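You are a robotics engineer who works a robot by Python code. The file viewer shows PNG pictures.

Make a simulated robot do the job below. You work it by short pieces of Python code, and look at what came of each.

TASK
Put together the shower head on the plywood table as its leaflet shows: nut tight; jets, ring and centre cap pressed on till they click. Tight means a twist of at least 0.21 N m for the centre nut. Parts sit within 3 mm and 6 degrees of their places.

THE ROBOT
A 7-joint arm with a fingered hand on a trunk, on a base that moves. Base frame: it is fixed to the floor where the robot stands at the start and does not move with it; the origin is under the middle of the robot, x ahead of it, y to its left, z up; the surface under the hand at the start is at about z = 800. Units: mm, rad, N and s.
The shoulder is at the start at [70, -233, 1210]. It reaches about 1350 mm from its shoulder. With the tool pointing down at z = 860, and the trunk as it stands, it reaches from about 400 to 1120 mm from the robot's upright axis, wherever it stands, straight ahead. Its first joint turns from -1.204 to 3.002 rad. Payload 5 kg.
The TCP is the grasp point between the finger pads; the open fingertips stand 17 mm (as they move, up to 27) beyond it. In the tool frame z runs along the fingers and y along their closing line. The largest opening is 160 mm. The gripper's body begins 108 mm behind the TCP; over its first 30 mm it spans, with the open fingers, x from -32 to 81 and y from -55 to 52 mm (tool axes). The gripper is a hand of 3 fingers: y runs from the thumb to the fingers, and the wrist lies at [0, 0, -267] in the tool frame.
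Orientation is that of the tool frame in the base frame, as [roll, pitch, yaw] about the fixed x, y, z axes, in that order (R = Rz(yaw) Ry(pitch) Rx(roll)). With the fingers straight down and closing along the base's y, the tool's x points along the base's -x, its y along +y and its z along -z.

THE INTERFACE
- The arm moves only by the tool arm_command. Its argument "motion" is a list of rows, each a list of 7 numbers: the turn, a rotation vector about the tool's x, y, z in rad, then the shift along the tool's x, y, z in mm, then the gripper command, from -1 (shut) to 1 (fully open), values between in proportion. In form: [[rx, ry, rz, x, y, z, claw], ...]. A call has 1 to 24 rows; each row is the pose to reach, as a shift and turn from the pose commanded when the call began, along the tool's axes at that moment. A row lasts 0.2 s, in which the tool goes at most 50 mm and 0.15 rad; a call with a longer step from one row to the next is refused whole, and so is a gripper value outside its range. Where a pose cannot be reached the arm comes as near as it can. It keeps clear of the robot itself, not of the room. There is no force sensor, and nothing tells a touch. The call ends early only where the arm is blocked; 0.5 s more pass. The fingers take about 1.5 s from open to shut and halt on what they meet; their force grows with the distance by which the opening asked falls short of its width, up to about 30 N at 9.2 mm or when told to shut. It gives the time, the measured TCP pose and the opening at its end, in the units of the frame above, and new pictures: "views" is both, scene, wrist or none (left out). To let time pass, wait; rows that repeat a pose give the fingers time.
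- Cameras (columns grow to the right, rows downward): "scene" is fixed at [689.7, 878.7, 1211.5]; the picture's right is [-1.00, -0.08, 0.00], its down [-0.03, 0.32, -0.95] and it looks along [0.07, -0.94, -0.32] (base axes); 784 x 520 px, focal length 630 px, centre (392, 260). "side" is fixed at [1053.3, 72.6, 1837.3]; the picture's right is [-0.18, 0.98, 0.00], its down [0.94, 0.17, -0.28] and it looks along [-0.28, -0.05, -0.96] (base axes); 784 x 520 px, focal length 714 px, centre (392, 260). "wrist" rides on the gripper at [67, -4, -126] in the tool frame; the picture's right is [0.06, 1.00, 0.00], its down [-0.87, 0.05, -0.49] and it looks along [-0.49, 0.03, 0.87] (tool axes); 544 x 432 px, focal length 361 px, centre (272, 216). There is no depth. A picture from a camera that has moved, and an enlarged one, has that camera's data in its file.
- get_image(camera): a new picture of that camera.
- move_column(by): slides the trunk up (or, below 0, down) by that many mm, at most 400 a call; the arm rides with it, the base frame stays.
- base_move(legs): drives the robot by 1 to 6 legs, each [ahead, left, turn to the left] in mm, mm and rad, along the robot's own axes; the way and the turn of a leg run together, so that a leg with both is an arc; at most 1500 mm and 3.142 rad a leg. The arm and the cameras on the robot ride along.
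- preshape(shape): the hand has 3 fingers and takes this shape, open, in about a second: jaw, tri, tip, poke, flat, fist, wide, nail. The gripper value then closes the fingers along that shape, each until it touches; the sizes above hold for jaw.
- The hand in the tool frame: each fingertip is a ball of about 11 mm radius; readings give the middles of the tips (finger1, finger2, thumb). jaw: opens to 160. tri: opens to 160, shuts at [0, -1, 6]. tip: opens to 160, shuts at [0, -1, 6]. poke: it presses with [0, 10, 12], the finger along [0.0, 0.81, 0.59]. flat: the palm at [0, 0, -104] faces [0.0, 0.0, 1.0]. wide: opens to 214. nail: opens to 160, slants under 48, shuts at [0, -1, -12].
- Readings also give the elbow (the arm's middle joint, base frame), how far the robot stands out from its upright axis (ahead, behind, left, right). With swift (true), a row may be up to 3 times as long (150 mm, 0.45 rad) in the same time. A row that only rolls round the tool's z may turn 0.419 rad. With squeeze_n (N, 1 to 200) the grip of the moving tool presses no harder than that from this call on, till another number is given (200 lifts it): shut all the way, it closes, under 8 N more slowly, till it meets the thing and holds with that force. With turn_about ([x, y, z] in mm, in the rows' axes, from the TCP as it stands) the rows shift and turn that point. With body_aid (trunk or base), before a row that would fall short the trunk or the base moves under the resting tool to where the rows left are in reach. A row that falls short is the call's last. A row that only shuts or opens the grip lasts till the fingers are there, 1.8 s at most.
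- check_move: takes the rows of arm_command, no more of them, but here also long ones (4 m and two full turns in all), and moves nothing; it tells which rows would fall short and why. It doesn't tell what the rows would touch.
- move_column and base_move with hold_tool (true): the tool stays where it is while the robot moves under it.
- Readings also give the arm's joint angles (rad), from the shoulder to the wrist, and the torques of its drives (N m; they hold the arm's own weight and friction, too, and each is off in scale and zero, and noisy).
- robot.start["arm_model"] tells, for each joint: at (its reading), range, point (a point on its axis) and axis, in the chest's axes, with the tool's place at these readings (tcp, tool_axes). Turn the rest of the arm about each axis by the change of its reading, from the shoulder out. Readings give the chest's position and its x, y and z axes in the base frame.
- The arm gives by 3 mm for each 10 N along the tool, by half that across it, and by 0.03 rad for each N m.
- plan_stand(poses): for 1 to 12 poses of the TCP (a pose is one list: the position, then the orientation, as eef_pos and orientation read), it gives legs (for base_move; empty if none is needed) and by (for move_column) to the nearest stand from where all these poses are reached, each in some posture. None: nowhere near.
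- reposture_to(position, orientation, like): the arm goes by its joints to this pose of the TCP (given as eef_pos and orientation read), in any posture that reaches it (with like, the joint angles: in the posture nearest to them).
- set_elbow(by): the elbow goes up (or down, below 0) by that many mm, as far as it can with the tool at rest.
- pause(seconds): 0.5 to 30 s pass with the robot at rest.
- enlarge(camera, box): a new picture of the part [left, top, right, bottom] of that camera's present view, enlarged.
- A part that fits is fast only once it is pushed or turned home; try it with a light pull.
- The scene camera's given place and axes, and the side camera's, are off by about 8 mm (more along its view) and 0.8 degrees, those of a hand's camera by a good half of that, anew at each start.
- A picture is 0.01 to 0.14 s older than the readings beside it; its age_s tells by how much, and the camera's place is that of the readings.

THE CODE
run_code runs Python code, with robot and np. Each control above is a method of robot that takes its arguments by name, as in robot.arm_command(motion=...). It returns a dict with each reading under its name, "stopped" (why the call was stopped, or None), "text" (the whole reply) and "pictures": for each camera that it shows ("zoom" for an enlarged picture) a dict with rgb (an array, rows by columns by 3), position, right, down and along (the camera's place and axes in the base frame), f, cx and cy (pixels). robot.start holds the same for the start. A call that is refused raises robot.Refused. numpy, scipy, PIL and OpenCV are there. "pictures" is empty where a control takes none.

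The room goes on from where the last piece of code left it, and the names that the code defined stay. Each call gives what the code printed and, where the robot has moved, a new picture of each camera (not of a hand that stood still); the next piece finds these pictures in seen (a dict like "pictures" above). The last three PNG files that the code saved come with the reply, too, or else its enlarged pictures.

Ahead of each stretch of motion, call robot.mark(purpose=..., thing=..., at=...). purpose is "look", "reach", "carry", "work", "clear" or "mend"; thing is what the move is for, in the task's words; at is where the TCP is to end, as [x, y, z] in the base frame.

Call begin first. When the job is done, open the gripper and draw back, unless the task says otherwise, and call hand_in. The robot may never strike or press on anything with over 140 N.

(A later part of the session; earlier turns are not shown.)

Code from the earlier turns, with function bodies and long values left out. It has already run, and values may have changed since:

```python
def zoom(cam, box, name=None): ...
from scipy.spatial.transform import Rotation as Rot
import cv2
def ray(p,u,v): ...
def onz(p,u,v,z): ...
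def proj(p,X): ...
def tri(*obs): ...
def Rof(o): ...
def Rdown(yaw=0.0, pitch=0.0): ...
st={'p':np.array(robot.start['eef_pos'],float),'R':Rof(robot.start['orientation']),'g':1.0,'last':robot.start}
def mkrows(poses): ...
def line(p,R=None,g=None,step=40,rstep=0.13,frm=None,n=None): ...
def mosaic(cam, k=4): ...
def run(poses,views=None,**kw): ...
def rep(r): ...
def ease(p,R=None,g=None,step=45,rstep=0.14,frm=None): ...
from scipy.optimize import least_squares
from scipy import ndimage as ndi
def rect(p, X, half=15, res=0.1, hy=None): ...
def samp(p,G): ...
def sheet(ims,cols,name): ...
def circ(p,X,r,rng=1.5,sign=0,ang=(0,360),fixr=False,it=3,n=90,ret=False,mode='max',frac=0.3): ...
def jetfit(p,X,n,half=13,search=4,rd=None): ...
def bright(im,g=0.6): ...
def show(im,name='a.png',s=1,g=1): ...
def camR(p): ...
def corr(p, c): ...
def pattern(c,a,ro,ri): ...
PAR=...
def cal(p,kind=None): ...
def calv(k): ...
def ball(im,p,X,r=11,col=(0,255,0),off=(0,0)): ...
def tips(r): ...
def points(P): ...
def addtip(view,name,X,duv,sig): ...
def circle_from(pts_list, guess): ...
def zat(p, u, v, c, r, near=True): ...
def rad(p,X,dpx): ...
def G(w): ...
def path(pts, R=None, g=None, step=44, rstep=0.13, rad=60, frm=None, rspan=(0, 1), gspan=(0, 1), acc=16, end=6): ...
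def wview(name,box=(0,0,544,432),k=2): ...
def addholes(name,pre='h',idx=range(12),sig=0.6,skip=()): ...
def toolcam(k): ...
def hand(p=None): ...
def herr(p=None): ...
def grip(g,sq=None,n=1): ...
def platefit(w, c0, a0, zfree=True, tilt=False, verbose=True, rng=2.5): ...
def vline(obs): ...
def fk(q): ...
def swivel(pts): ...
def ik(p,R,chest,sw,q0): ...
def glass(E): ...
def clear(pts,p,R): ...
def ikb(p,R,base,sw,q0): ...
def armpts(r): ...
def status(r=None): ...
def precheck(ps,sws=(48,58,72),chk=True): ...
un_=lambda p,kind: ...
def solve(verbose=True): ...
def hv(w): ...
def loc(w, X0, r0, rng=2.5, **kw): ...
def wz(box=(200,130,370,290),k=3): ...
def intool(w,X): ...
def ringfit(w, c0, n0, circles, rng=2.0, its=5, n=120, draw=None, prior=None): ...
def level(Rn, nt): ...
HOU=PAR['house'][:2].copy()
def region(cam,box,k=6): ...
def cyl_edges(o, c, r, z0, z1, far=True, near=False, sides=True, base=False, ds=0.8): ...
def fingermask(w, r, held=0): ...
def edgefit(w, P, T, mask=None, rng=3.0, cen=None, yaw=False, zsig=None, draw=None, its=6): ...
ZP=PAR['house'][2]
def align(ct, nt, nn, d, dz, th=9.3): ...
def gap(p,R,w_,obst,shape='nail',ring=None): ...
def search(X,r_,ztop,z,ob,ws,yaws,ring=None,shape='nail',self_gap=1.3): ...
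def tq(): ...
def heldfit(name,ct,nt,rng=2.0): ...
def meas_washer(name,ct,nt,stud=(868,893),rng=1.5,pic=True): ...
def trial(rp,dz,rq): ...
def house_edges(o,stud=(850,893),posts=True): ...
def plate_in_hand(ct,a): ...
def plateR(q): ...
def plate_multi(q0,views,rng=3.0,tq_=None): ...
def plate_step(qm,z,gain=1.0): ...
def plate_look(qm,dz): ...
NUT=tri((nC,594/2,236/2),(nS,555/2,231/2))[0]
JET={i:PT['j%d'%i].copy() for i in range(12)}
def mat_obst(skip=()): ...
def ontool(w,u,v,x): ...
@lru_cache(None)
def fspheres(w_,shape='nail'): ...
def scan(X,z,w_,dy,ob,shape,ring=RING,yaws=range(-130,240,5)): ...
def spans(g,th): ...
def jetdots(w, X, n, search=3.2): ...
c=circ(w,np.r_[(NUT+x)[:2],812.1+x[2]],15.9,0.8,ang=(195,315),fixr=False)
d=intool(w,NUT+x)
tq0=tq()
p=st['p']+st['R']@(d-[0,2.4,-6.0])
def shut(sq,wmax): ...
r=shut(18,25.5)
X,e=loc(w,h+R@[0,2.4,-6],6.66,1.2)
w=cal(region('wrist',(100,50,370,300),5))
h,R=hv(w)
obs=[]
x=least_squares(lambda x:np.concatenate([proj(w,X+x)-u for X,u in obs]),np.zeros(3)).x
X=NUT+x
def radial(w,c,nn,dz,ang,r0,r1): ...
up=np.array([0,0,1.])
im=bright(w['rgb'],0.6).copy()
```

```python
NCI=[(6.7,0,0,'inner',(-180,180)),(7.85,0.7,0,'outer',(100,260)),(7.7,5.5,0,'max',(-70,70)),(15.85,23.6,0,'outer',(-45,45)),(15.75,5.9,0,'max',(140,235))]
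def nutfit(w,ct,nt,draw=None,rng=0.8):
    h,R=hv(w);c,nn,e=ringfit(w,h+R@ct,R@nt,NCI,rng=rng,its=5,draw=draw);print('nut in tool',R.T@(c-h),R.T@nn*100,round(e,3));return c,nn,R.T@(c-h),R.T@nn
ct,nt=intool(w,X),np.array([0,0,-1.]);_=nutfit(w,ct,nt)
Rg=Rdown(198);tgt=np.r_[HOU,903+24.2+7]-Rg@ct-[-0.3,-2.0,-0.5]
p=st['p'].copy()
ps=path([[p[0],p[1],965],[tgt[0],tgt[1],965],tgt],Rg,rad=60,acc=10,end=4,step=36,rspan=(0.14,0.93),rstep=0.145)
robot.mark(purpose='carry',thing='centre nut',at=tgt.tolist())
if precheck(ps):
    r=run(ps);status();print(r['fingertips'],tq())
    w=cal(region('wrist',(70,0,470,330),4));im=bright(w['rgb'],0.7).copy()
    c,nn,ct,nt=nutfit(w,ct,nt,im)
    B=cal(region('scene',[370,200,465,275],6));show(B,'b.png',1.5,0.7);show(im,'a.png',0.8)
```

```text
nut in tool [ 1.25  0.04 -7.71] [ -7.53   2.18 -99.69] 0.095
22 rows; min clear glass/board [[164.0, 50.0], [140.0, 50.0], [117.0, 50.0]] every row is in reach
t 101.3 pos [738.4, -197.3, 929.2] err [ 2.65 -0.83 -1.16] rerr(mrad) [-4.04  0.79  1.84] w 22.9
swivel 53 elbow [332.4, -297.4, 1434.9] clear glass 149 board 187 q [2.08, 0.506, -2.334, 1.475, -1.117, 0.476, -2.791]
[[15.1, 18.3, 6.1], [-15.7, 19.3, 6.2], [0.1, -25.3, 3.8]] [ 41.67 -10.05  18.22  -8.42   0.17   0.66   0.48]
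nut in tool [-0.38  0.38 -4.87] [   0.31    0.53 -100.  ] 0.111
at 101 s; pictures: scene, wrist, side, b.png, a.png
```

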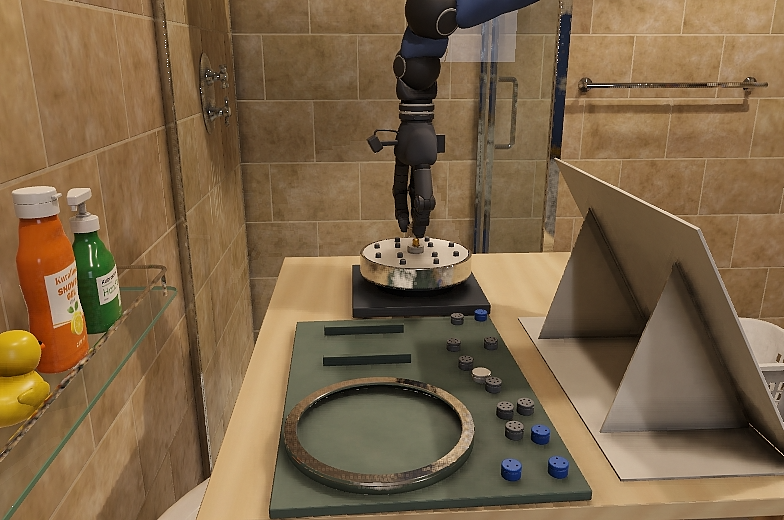

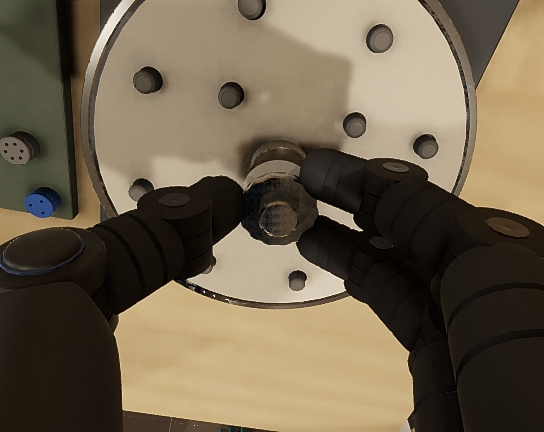

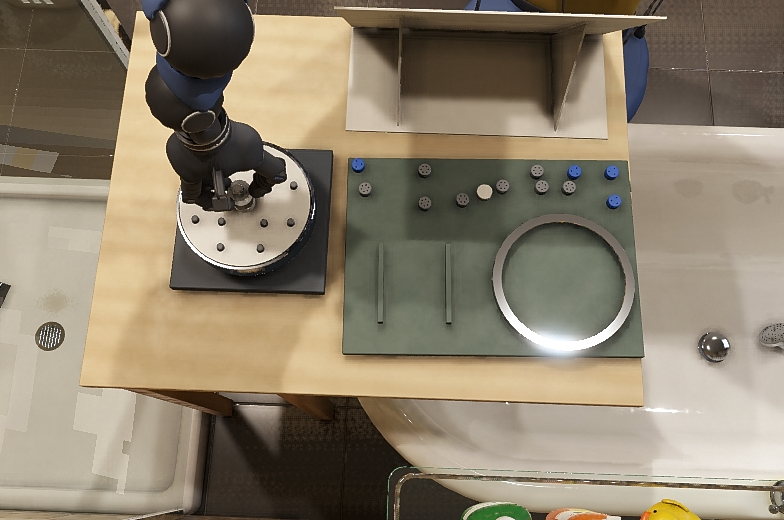

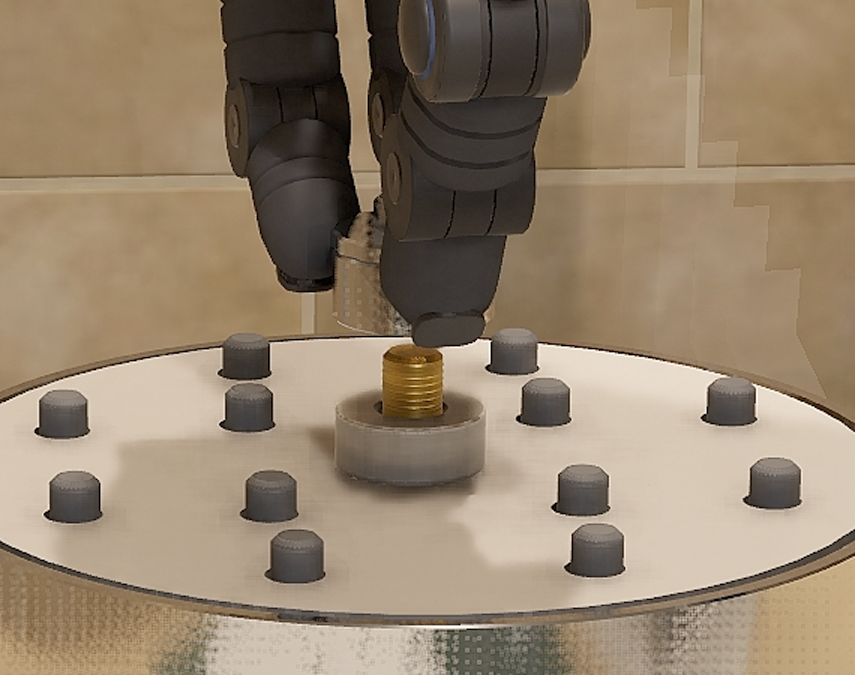

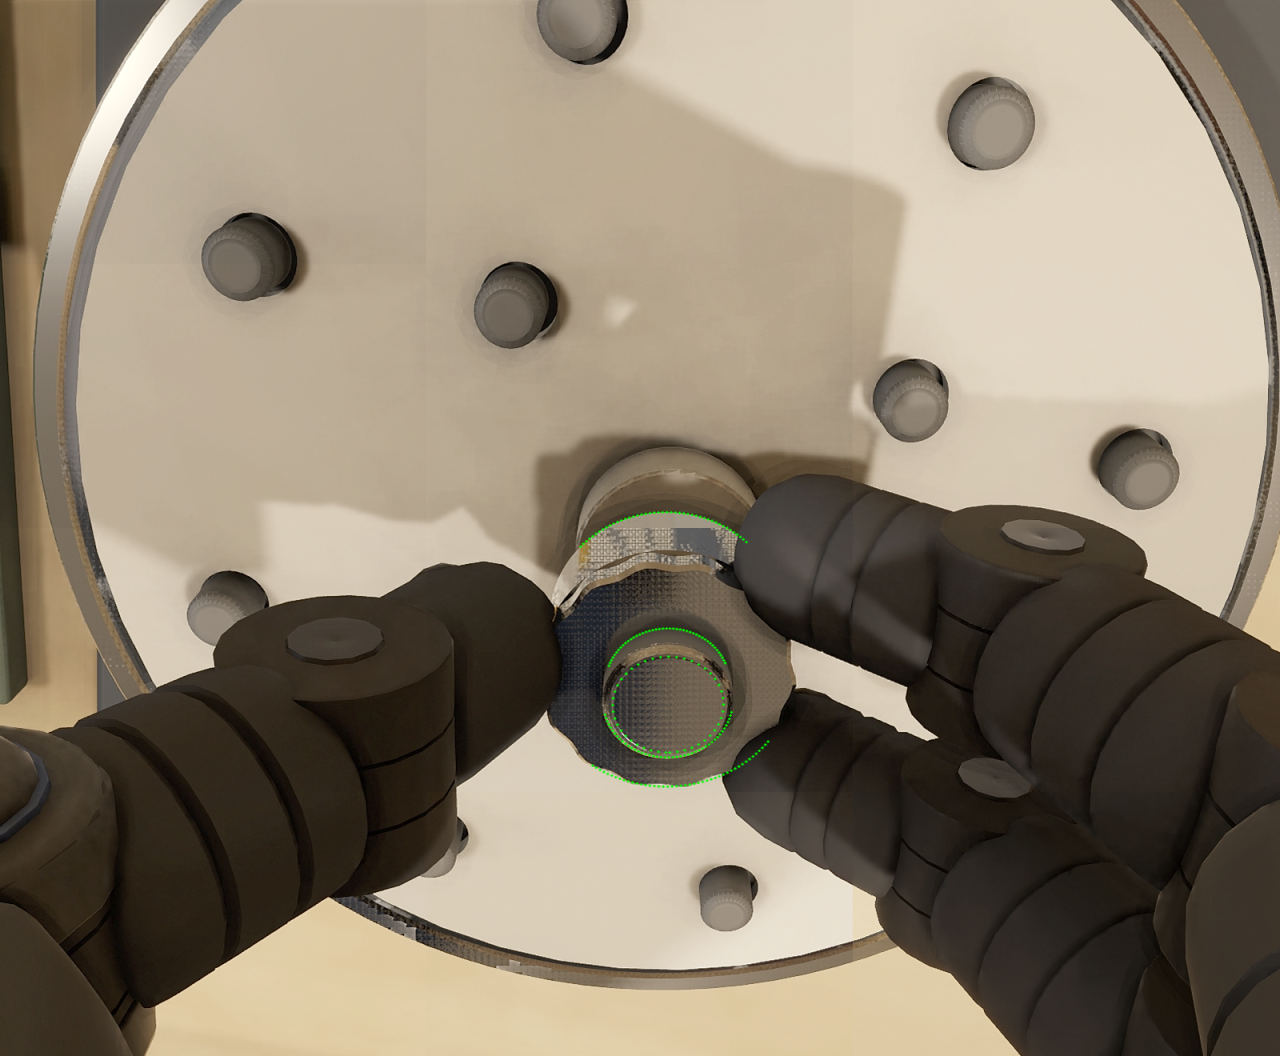

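```python
PP=pattern(PAR['house'][:3],PAR['house'][3],*PAR['rad']);PLACED={}
def top_edges(o):
    E=[cyl_edges(o,PP[k],5.0,ZP-4,ZP-1.4,ds=0.5) for k in range(12) if k not in PLACED]
    E+=[cyl_edges(o,PLACED[k],10.0,PLACED[k][2]-3,PLACED[k][2]-0.7,ds=1.0) for k in PLACED]
    return np.vstack([e[0] for e in E]),np.vstack([e[1] for e in E])
def houseloc(w,held,im=None,**kw):
    mk=fingermask(w,st['last'],held)
    x,e,n_=edgefit(w,*top_edges(w['position']),mask=mk,cen=PAR['house'][:3],yaw=True,draw=im,**kw)
    print('house shift',x,'fit %.3f %d'%(e,n_),'| true hand - cmd',hv(w)[0]-x[:3]-st['p']);return x
x=houseloc(w,(ct+[0,0,12],21),im)
ct=np.array([-0.3,0.3,-4.6]);nt=np.array([0,0,-1.]);h,R=hv(w);nn=R@nt
d=h+R@(ct-24.2*nt)-x[:3]-np.r_[HOU,PAR['studz']];print('nut bottom - stud top',d,nn*100)
for z in (878,878.8):
    for r0,rg in ((94.2,0.8),(96.3,0.8),(99.5,1.0)):
        c=circ(w,np.r_[HOU,z]+x[:3],r0,rg,n=360);print(z,c[0]-x[:3]-np.r_[HOU,z],c[1:])
show(im,'a.png',0.6)
```

```text
house shift [-0.03 -2.52  1.17 -0.21] fit 0.028 273 | true hand - cmd [ 0.07 -1.17 -1.46]
nut bottom - stud top [0.33 0.61 6.26] [ -0.01   0.32 100.  ]
878 [ 0.15 -0.75  0.  ] (np.float64(94.16504209899317), 0.09937376359898309)
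878 [-0.23 -0.14  0.  ] (np.float64(96.53004659437222), 0.1590325191829649)
878 [-0.69  0.06  0.  ] (np.float64(99.38022428850232), 0.14216642220957)
878.8 [ 0.43 -0.64  0.  ] (np.float64(93.73603661363101), 0.10265609631920114)
878.8 [-0.51 -0.17  0.  ] (np.float64(95.54117904560067), 0.1902873132619476)
878.8 [-0.41  0.2   0.  ] (np.float64(98.9240385323025), 0.14386025891819543)
at 101 s; pictures: a.png
```

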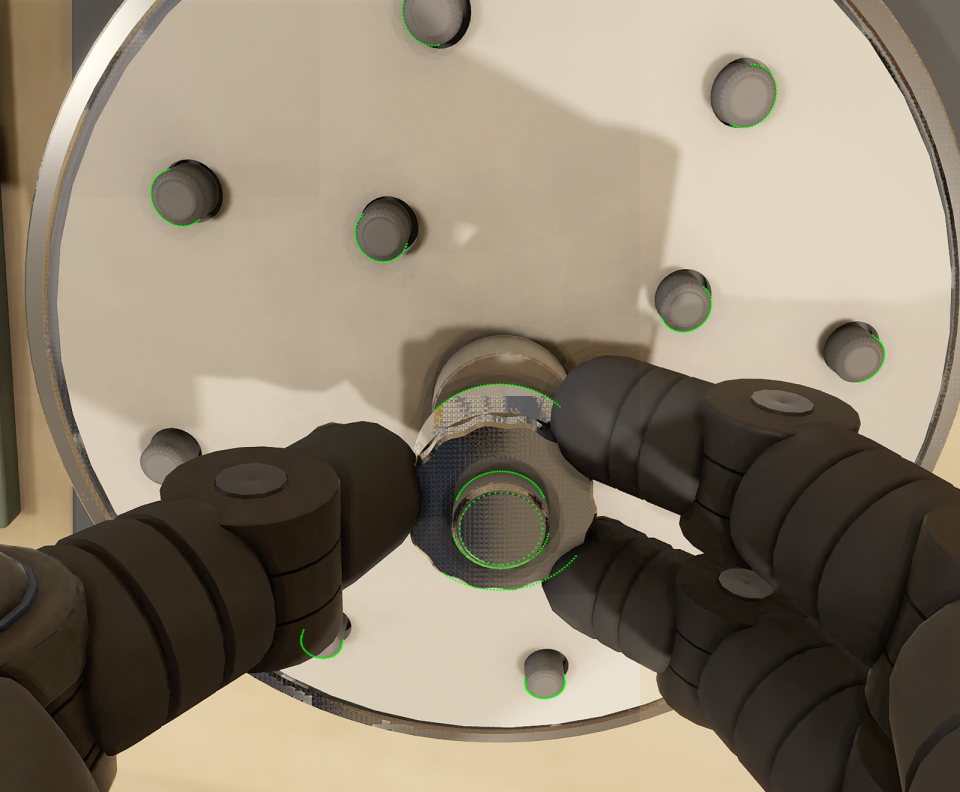

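```python
def nutlook(pic=True):
    w=cal(region('wrist',(70,0,470,330),3));im=bright(w['rgb'],0.7).copy();h,R=hv(w)
    x=houseloc(w,(ct+[0,0,12],21),im)
    c,nn,c_,n_=nutfit(w,ct,nt,im)
    print('nut bottom - stud top (held as before)',h+R@(ct-24.2*nt)-x[:3]-np.r_[HOU,PAR['studz']],'torques',tq()-tq0)
    B=cal(region('scene',[370,200,465,275],6))
    if pic: sheet([im[250:900,300:950],cv2.resize(bright(B['rgb'],0.7),None,fx=1.44,fy=1.44)],2,'a.png')
    return w,x
tq0=tq();p1=st['p']-d
robot.mark(purpose='carry',thing='centre nut',at=(p1-[0,0,8]).tolist())
r=run([(p1+[0,0,z],st['R'],-1) for z in (3,0,-2.5,-5)]);print(r['fingertips'])
w,x=nutlook()
```

```text
t 102.5 pos [736.4, -196.5, 919.4] err [0.98 0.58 0.3 ] rerr(mrad) [-4.03  0.79 -0.16] w 22.9
[[15.1, 18.3, 6.1], [-15.7, 19.3, 6.2], [0.4, -23.7, 4.4]]
house shift [ 0.78 -1.74  2.11  0.03] fit 0.020 266 | true hand - cmd [-0.47 -0.99 -1.07]
nut in tool [-0.82  0.49 -4.64] [ -2.63   0.47 -99.96] 0.132
nut bottom - stud top (held as before) [-0.51  0.2  -4.61] torques [ 0.49  1.29 -1.04  1.15 -0.22  0.46 -0.07]
at 103 s; pictures: scene, wrist, side, a.png
```

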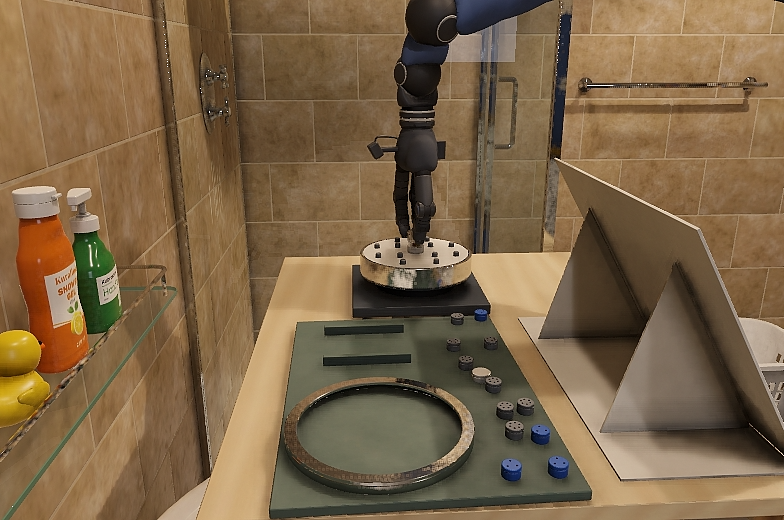

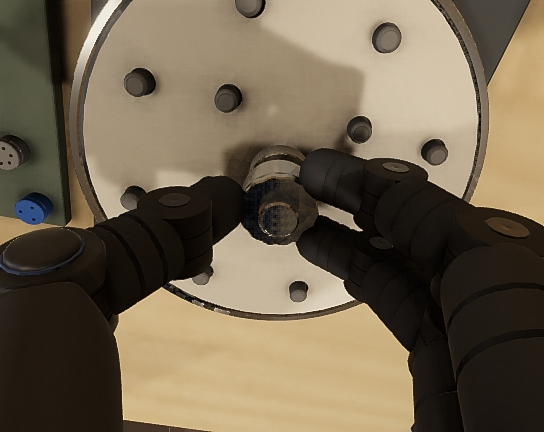

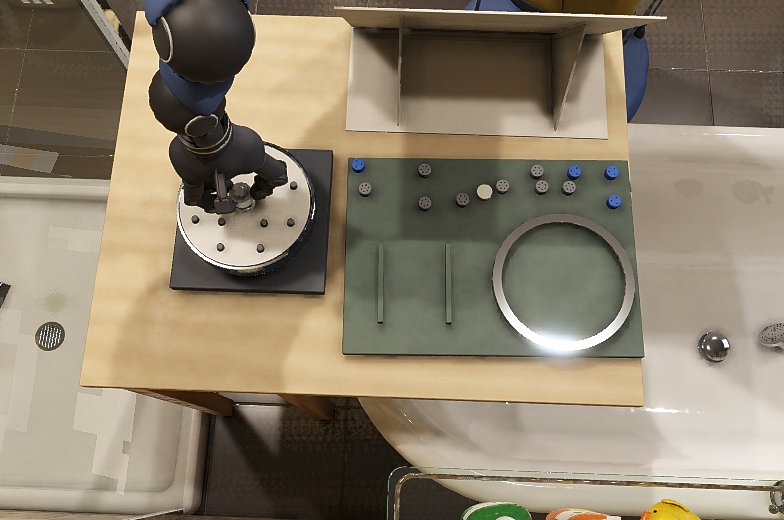

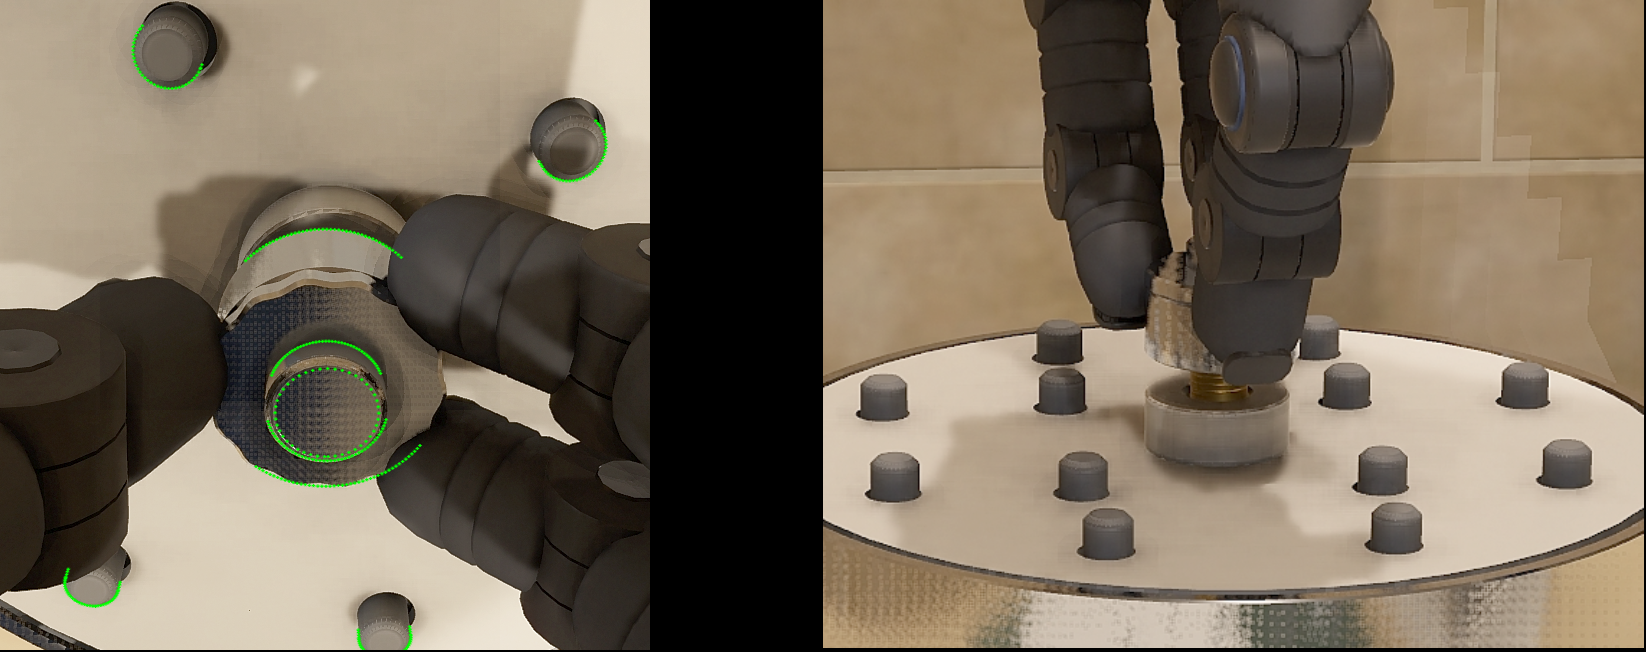

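```python
p1=st['p']+[0.4,-0.1,0]
r=run([(p1+[0,0,z],st['R'],-1) for z in (-2.5,-5,-7)]);print(r['fingertips'])
w,x=nutlook()
```

```text
t 103.3 pos [736.7, -197.0, 915.1] err [0.88 0.18 3.  ] rerr(mrad) [-5.32 -1.73 -0.16] w 23.3
[[15.1, 18.3, 6.1], [-15.7, 19.3, 6.2], [0.4, -23.7, 4.4]]
house shift [ 1.23 -1.11  2.31 -0.28] fit 0.012 255 | true hand - cmd [-0.28 -0.72  1.29]
nut in tool [ 0.92  0.67 -8.21] [ -6.17   4.04 -99.73] 0.092
nut bottom - stud top (held as before) [ 0.1   0.36 -9.25] torques [-2.56 -0.45 -3.83  3.85 -0.22  1.05 -0.1 ]
at 103 s; pictures: scene, wrist, side, a.png
```

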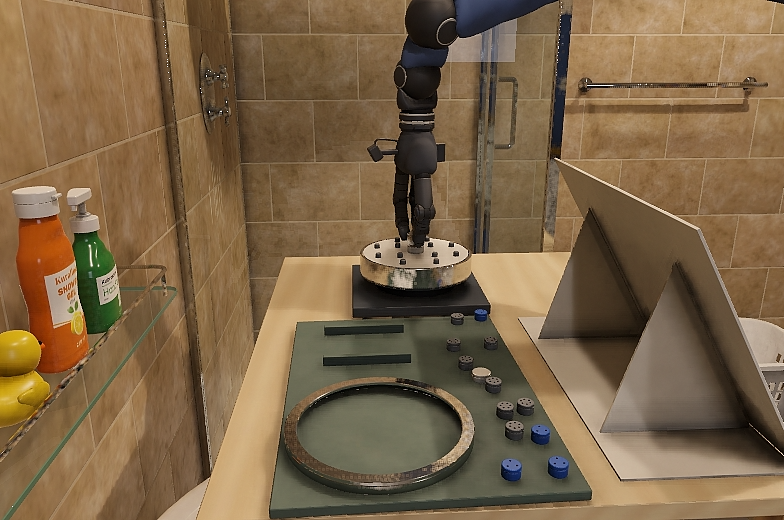

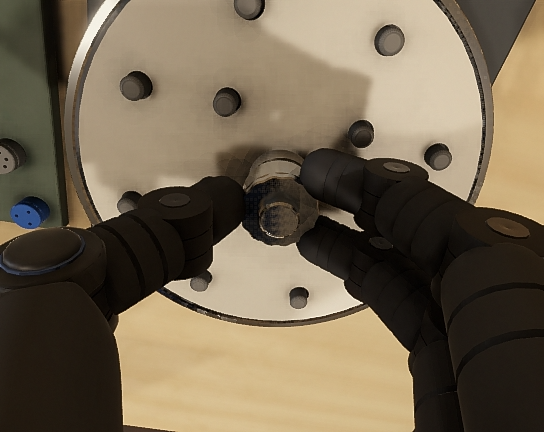

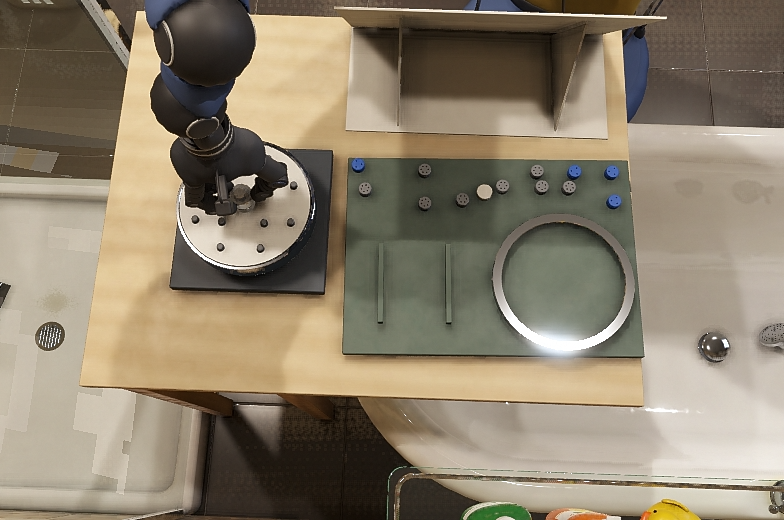

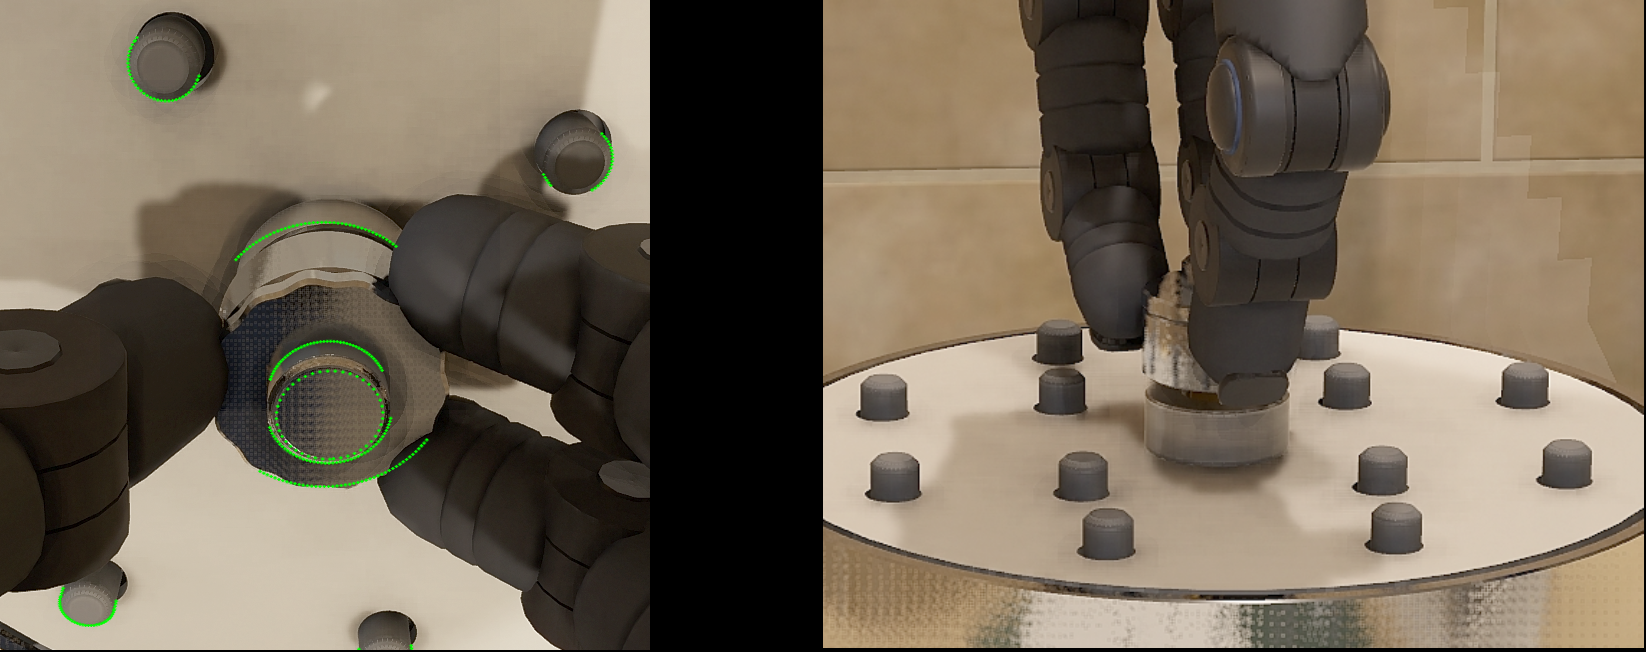

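```python
def roll(total,step=0.26,dz=0):
    n=int(np.ceil(abs(total)/step))+1;w_=np.r_[0.5,np.ones(n-2),0.5];t=np.cumsum(w_)/w_.sum()
    return [(st['p']+[0,0,dz*x],st['R']@Rot.from_rotvec([0,0,total*x]).as_matrix(),st['g']) for x in t]
def knurl(w):
    # phase (deg, of 25.7) of the nut's 14 lobes in the hand's frame
    h,R=hv(w);c=h+R@[-0.3,0.4,ct[2]+5.9];th=np.radians(np.r_[125:225:1.0,-50:50:1.0]);rr=np.arange(14.3,17.2,0.04)
    Gp=c+(np.cos(th)[:,None,None]*R[:,0]+np.sin(th)[:,None,None]*R[:,1])*rr[None,:,None]
    return bright(samp(w,Gp).astype(np.uint8),0.6).transpose(1,0,2)
robot.mark(purpose='work',thing='centre nut',at=st['p'].tolist())
K=[knurl(w)]
r=run(roll(np.pi));print(r['fingertips'],r['joint angles'])
w,x=nutlook();K.append(knurl(w))
```

```text
t 106.5 pos [734.7, -197.8, 914.7] err [-1.12 -0.62  2.6 ] rerr(mrad) [-4.99  0.48  0.44] w 23.6
[[15.0, 17.2, 5.6], [-15.5, 17.7, 5.2], [0.0, -25.6, 3.6]] [1.936, 0.583, -2.08, 1.442, -1.311, 0.33, 0.267]
house shift [ 0.33  1.52  0.4  -0.19] fit 0.011 248 | true hand - cmd [-0.89 -1.49  0.42]
nut in tool [ 0.6  -0.23 -7.18] [ -1.99   1.07 -99.97] 0.117
nut bottom - stud top (held as before) [ -0.2    0.31 -10.12] torques [-1.9  -0.88  3.77  5.21  1.13  0.66  0.08]
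at 106 s; pictures: scene, wrist, side, a.png
```

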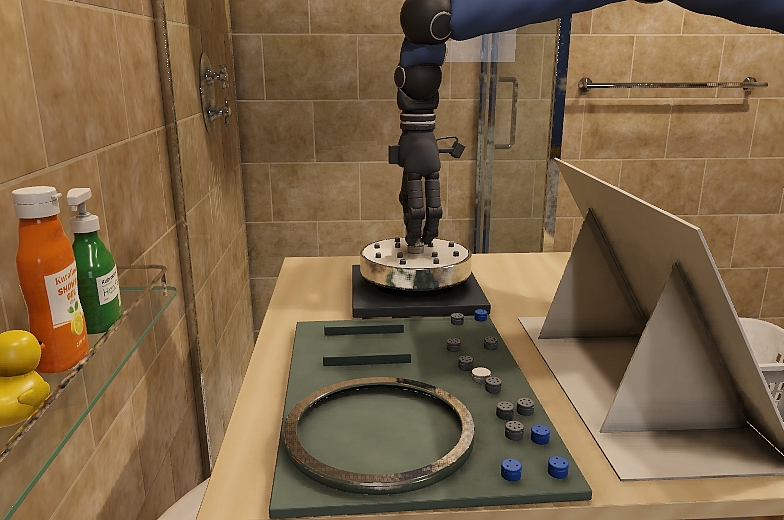

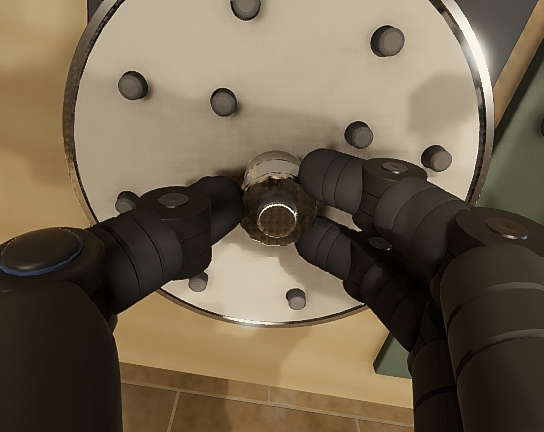

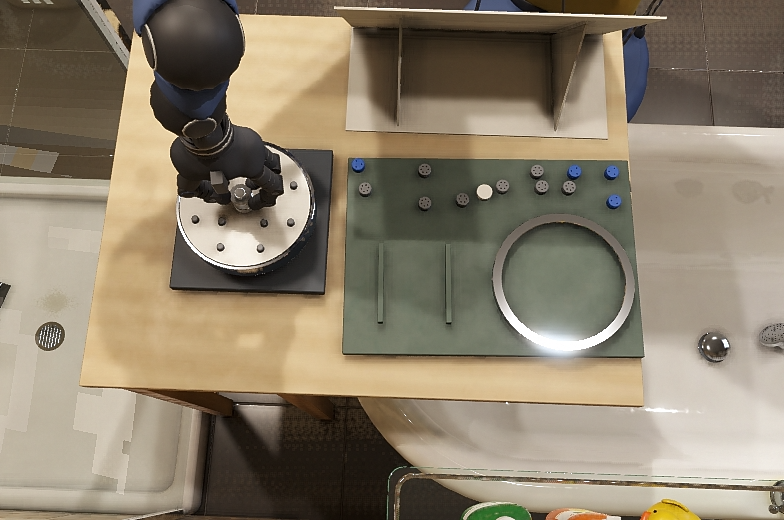

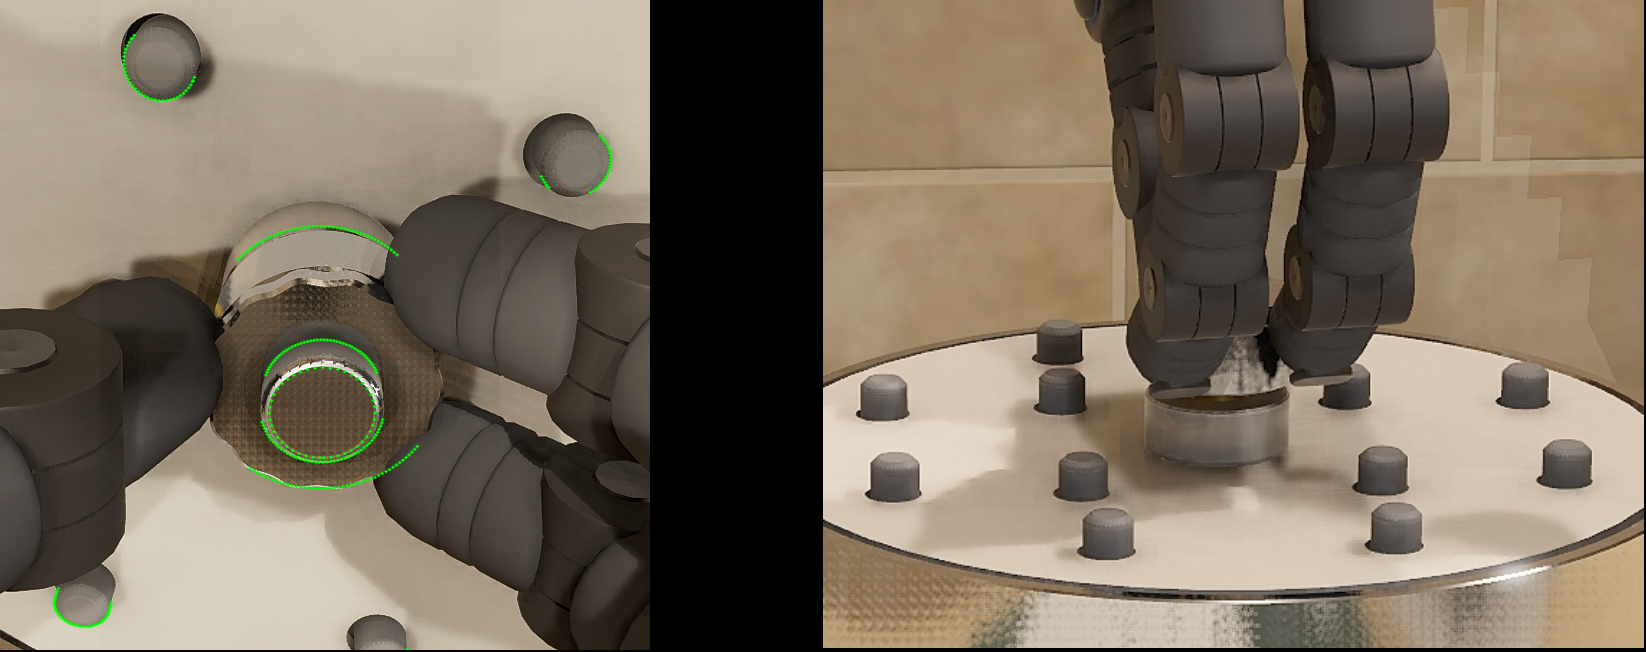

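```python
r=run(roll(2.64,step=0.145,dz=-0.6));print(r['fingertips'],r['joint angles'])
w,x=nutlook();K.append(knurl(w))
B=cal(region('scene',[400,222,432,258],6));show(B,'b.png',5,0.7)
```

```text
t 110.9 pos [736.1, -196.8, 912.2] err [0.28 0.38 0.7 ] rerr(mrad) [ 3.84  4.06 -5.75] w 23.3
[[15.3, 18.8, 4.8], [-15.0, 19.2, 5.8], [0.4, -24.5, 4.3]] [1.922, 0.586, -2.059, 1.433, -1.325, 0.325, 2.902]
house shift [ 0.71 -1.01  1.18 -0.38] fit 0.057 290 | true hand - cmd [-0.82 -0.68  0.65]
nut in tool [ 0.45  0.69 -7.04] [ -2.64   2.32 -99.94] 0.088
nut bottom - stud top (held as before) [ -0.33   0.5  -10.49] torques [ 0.14  1.4   1.22  3.23 -0.93  0.29 -0.09]
at 111 s; pictures: scene, wrist, side, a.png, b.png
```

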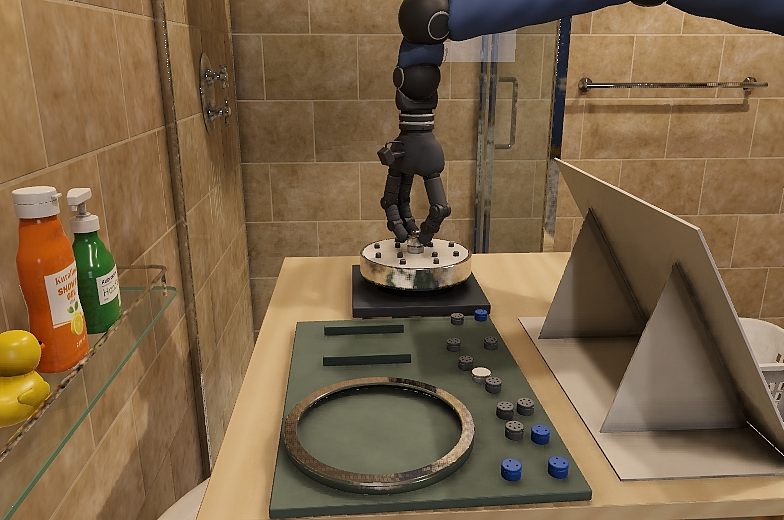

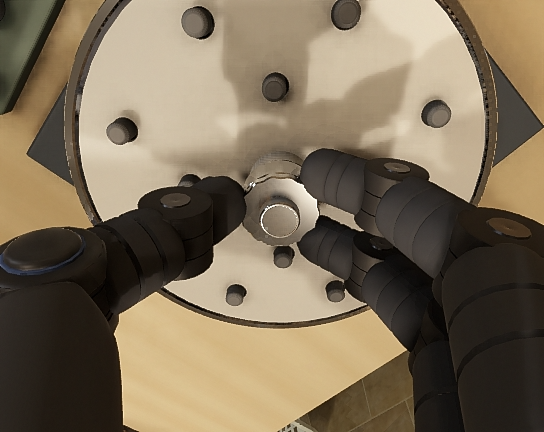

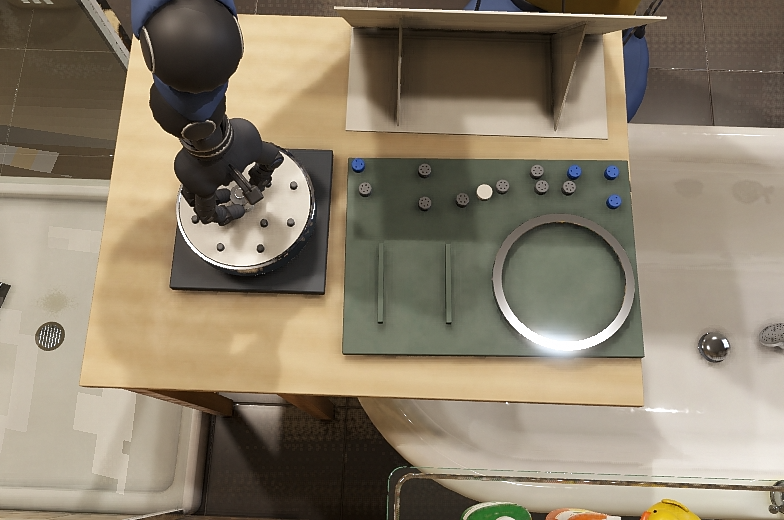

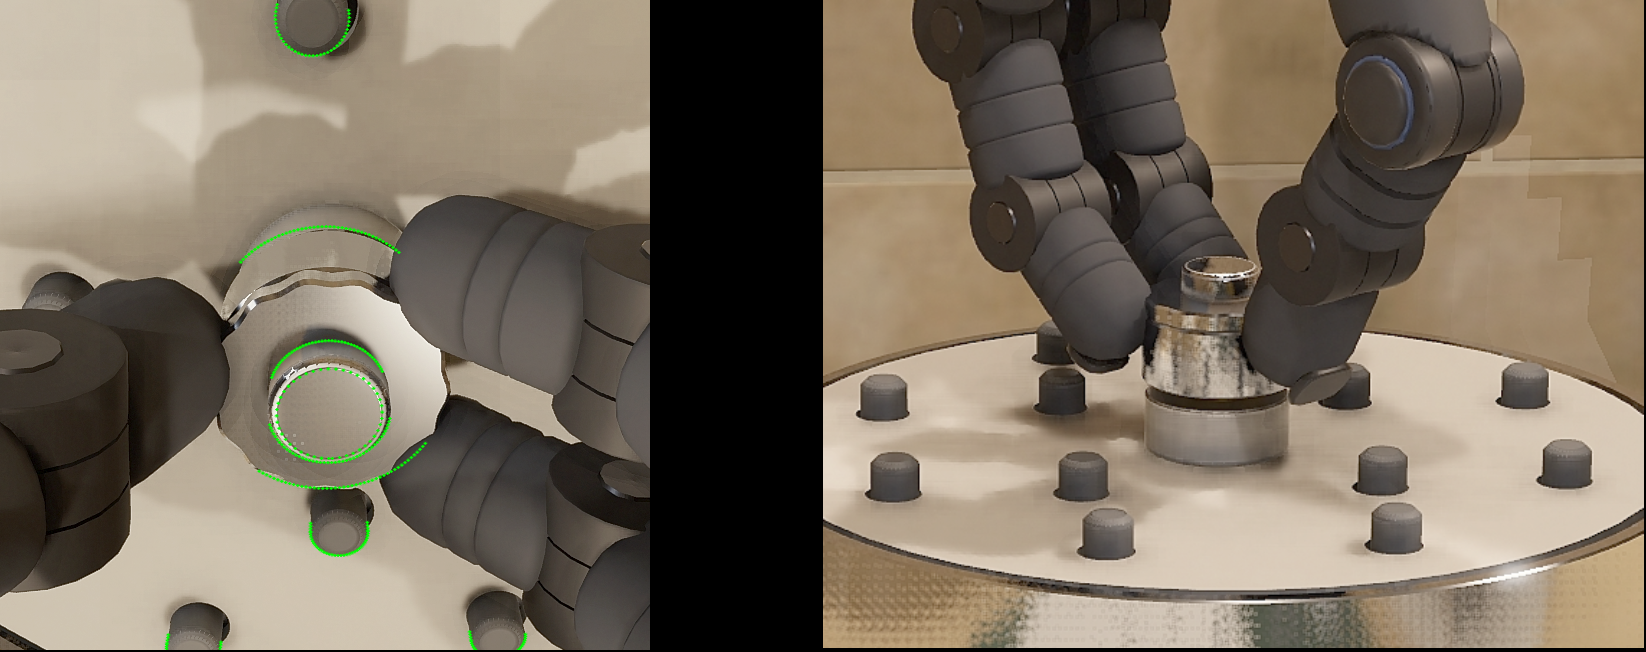

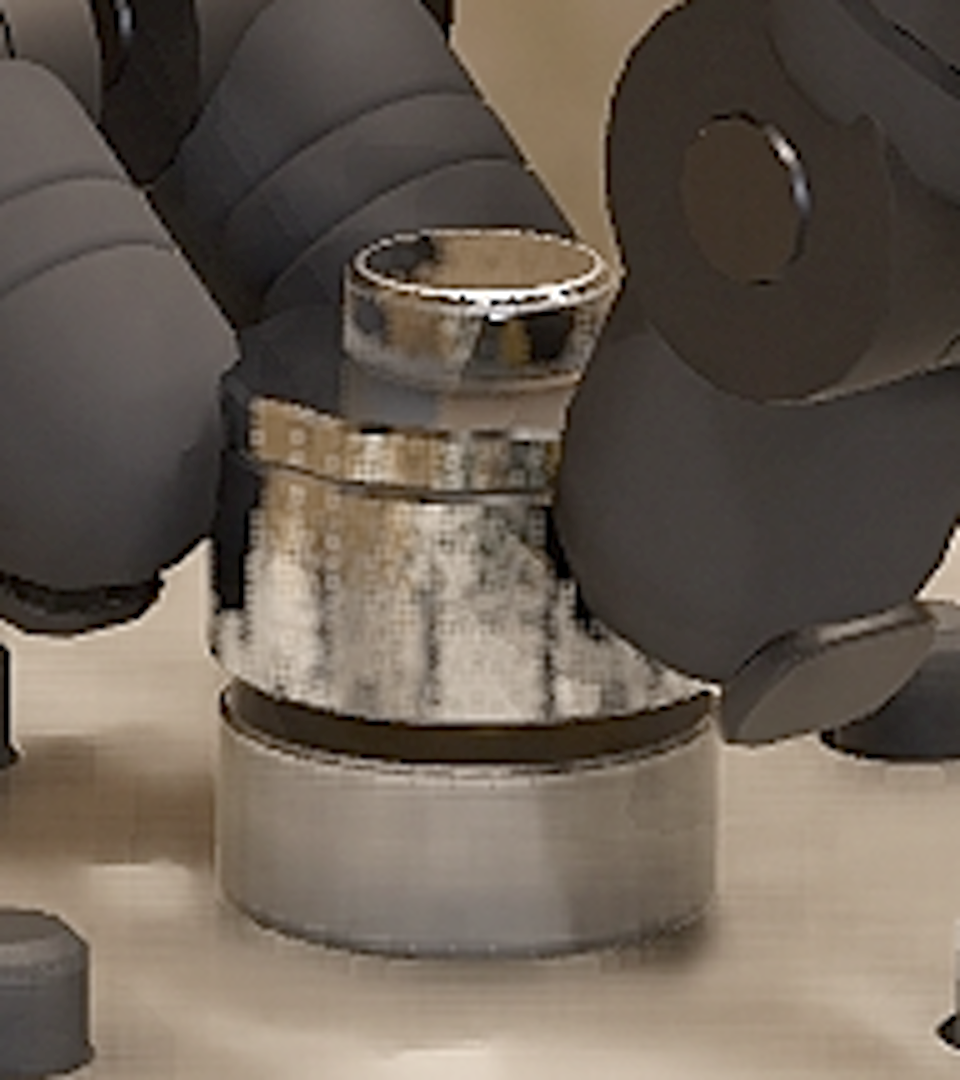

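```python
def nutz():
    B=cal(region('scene',[400,222,432,258],6));return B
def stroke_prep():
    r=run([(st['p'],st['R'],G(41))]);r=run(roll(-5.7,step=0.40));r=shut(22,25.5);print(r['fingertips'],r['joint angles']);return r
stroke_prep()
st_=st['p'].copy()
ps=[(st['p']+[0,0,-1.0],st['R'],-1)];p0=st['p'].copy();st['p']=ps[0][0];ps+=roll(5.68,step=0.3);st['p']=p0
r=run(ps);print(r['fingertips'],r['joint angles'])
w,x=nutlook();show(nutz(),'b.png',5,0.7)
```

```text
t 112.0 pos [735.6, -197.3, 913.9] err [-0.22 -0.12  2.4 ] rerr(mrad) [ 2.39  5.44 -3.76] w 42.1
t 115.7 pos [734.9, -196.6, 910.8] err [-0.92  0.58 -0.7 ] rerr(mrad) [4.23 2.04 4.43] w 42.1
t 117.2 pos [735.0, -196.4, 910.9] err [-0.82  0.78 -0.6 ] rerr(mrad) [ 1.55  0.37 -1.57] w 23.7
[[14.6, 19.9, 6.4], [-14.9, 18.6, 5.6], [-0.4, -25.2, 3.8]] [2.136, 0.445, -2.508, 1.504, -0.929, 0.541, -2.621]
t 121.8 pos [735.2, -199.2, 910.2] err [-0.62 -2.02 -0.3 ] rerr(mrad) [-5.51  2.85 -2.75] w 21.5
[[15.2, 18.8, 5.6], [-14.6, 18.4, 5.4], [-0.3, -24.6, 4.3]] [1.916, 0.586, -2.058, 1.438, -1.325, 0.312, 2.887]
house shift [ 0.68 -1.81  2.08 -0.05] fit 0.008 280 | true hand - cmd [-1.75 -1.88 -1.92]
nut in tool [ 2.05  0.68 -9.24] [ -2.31   5.57 -99.82] 0.104
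nut bottom - stud top (held as before) [ -1.27  -0.88 -14.06] torques [ 3.22 -0.18  7.68  3.39  0.94  0.63  0.03]
at 122 s; pictures: scene, wrist, side, a.png, b.png
```

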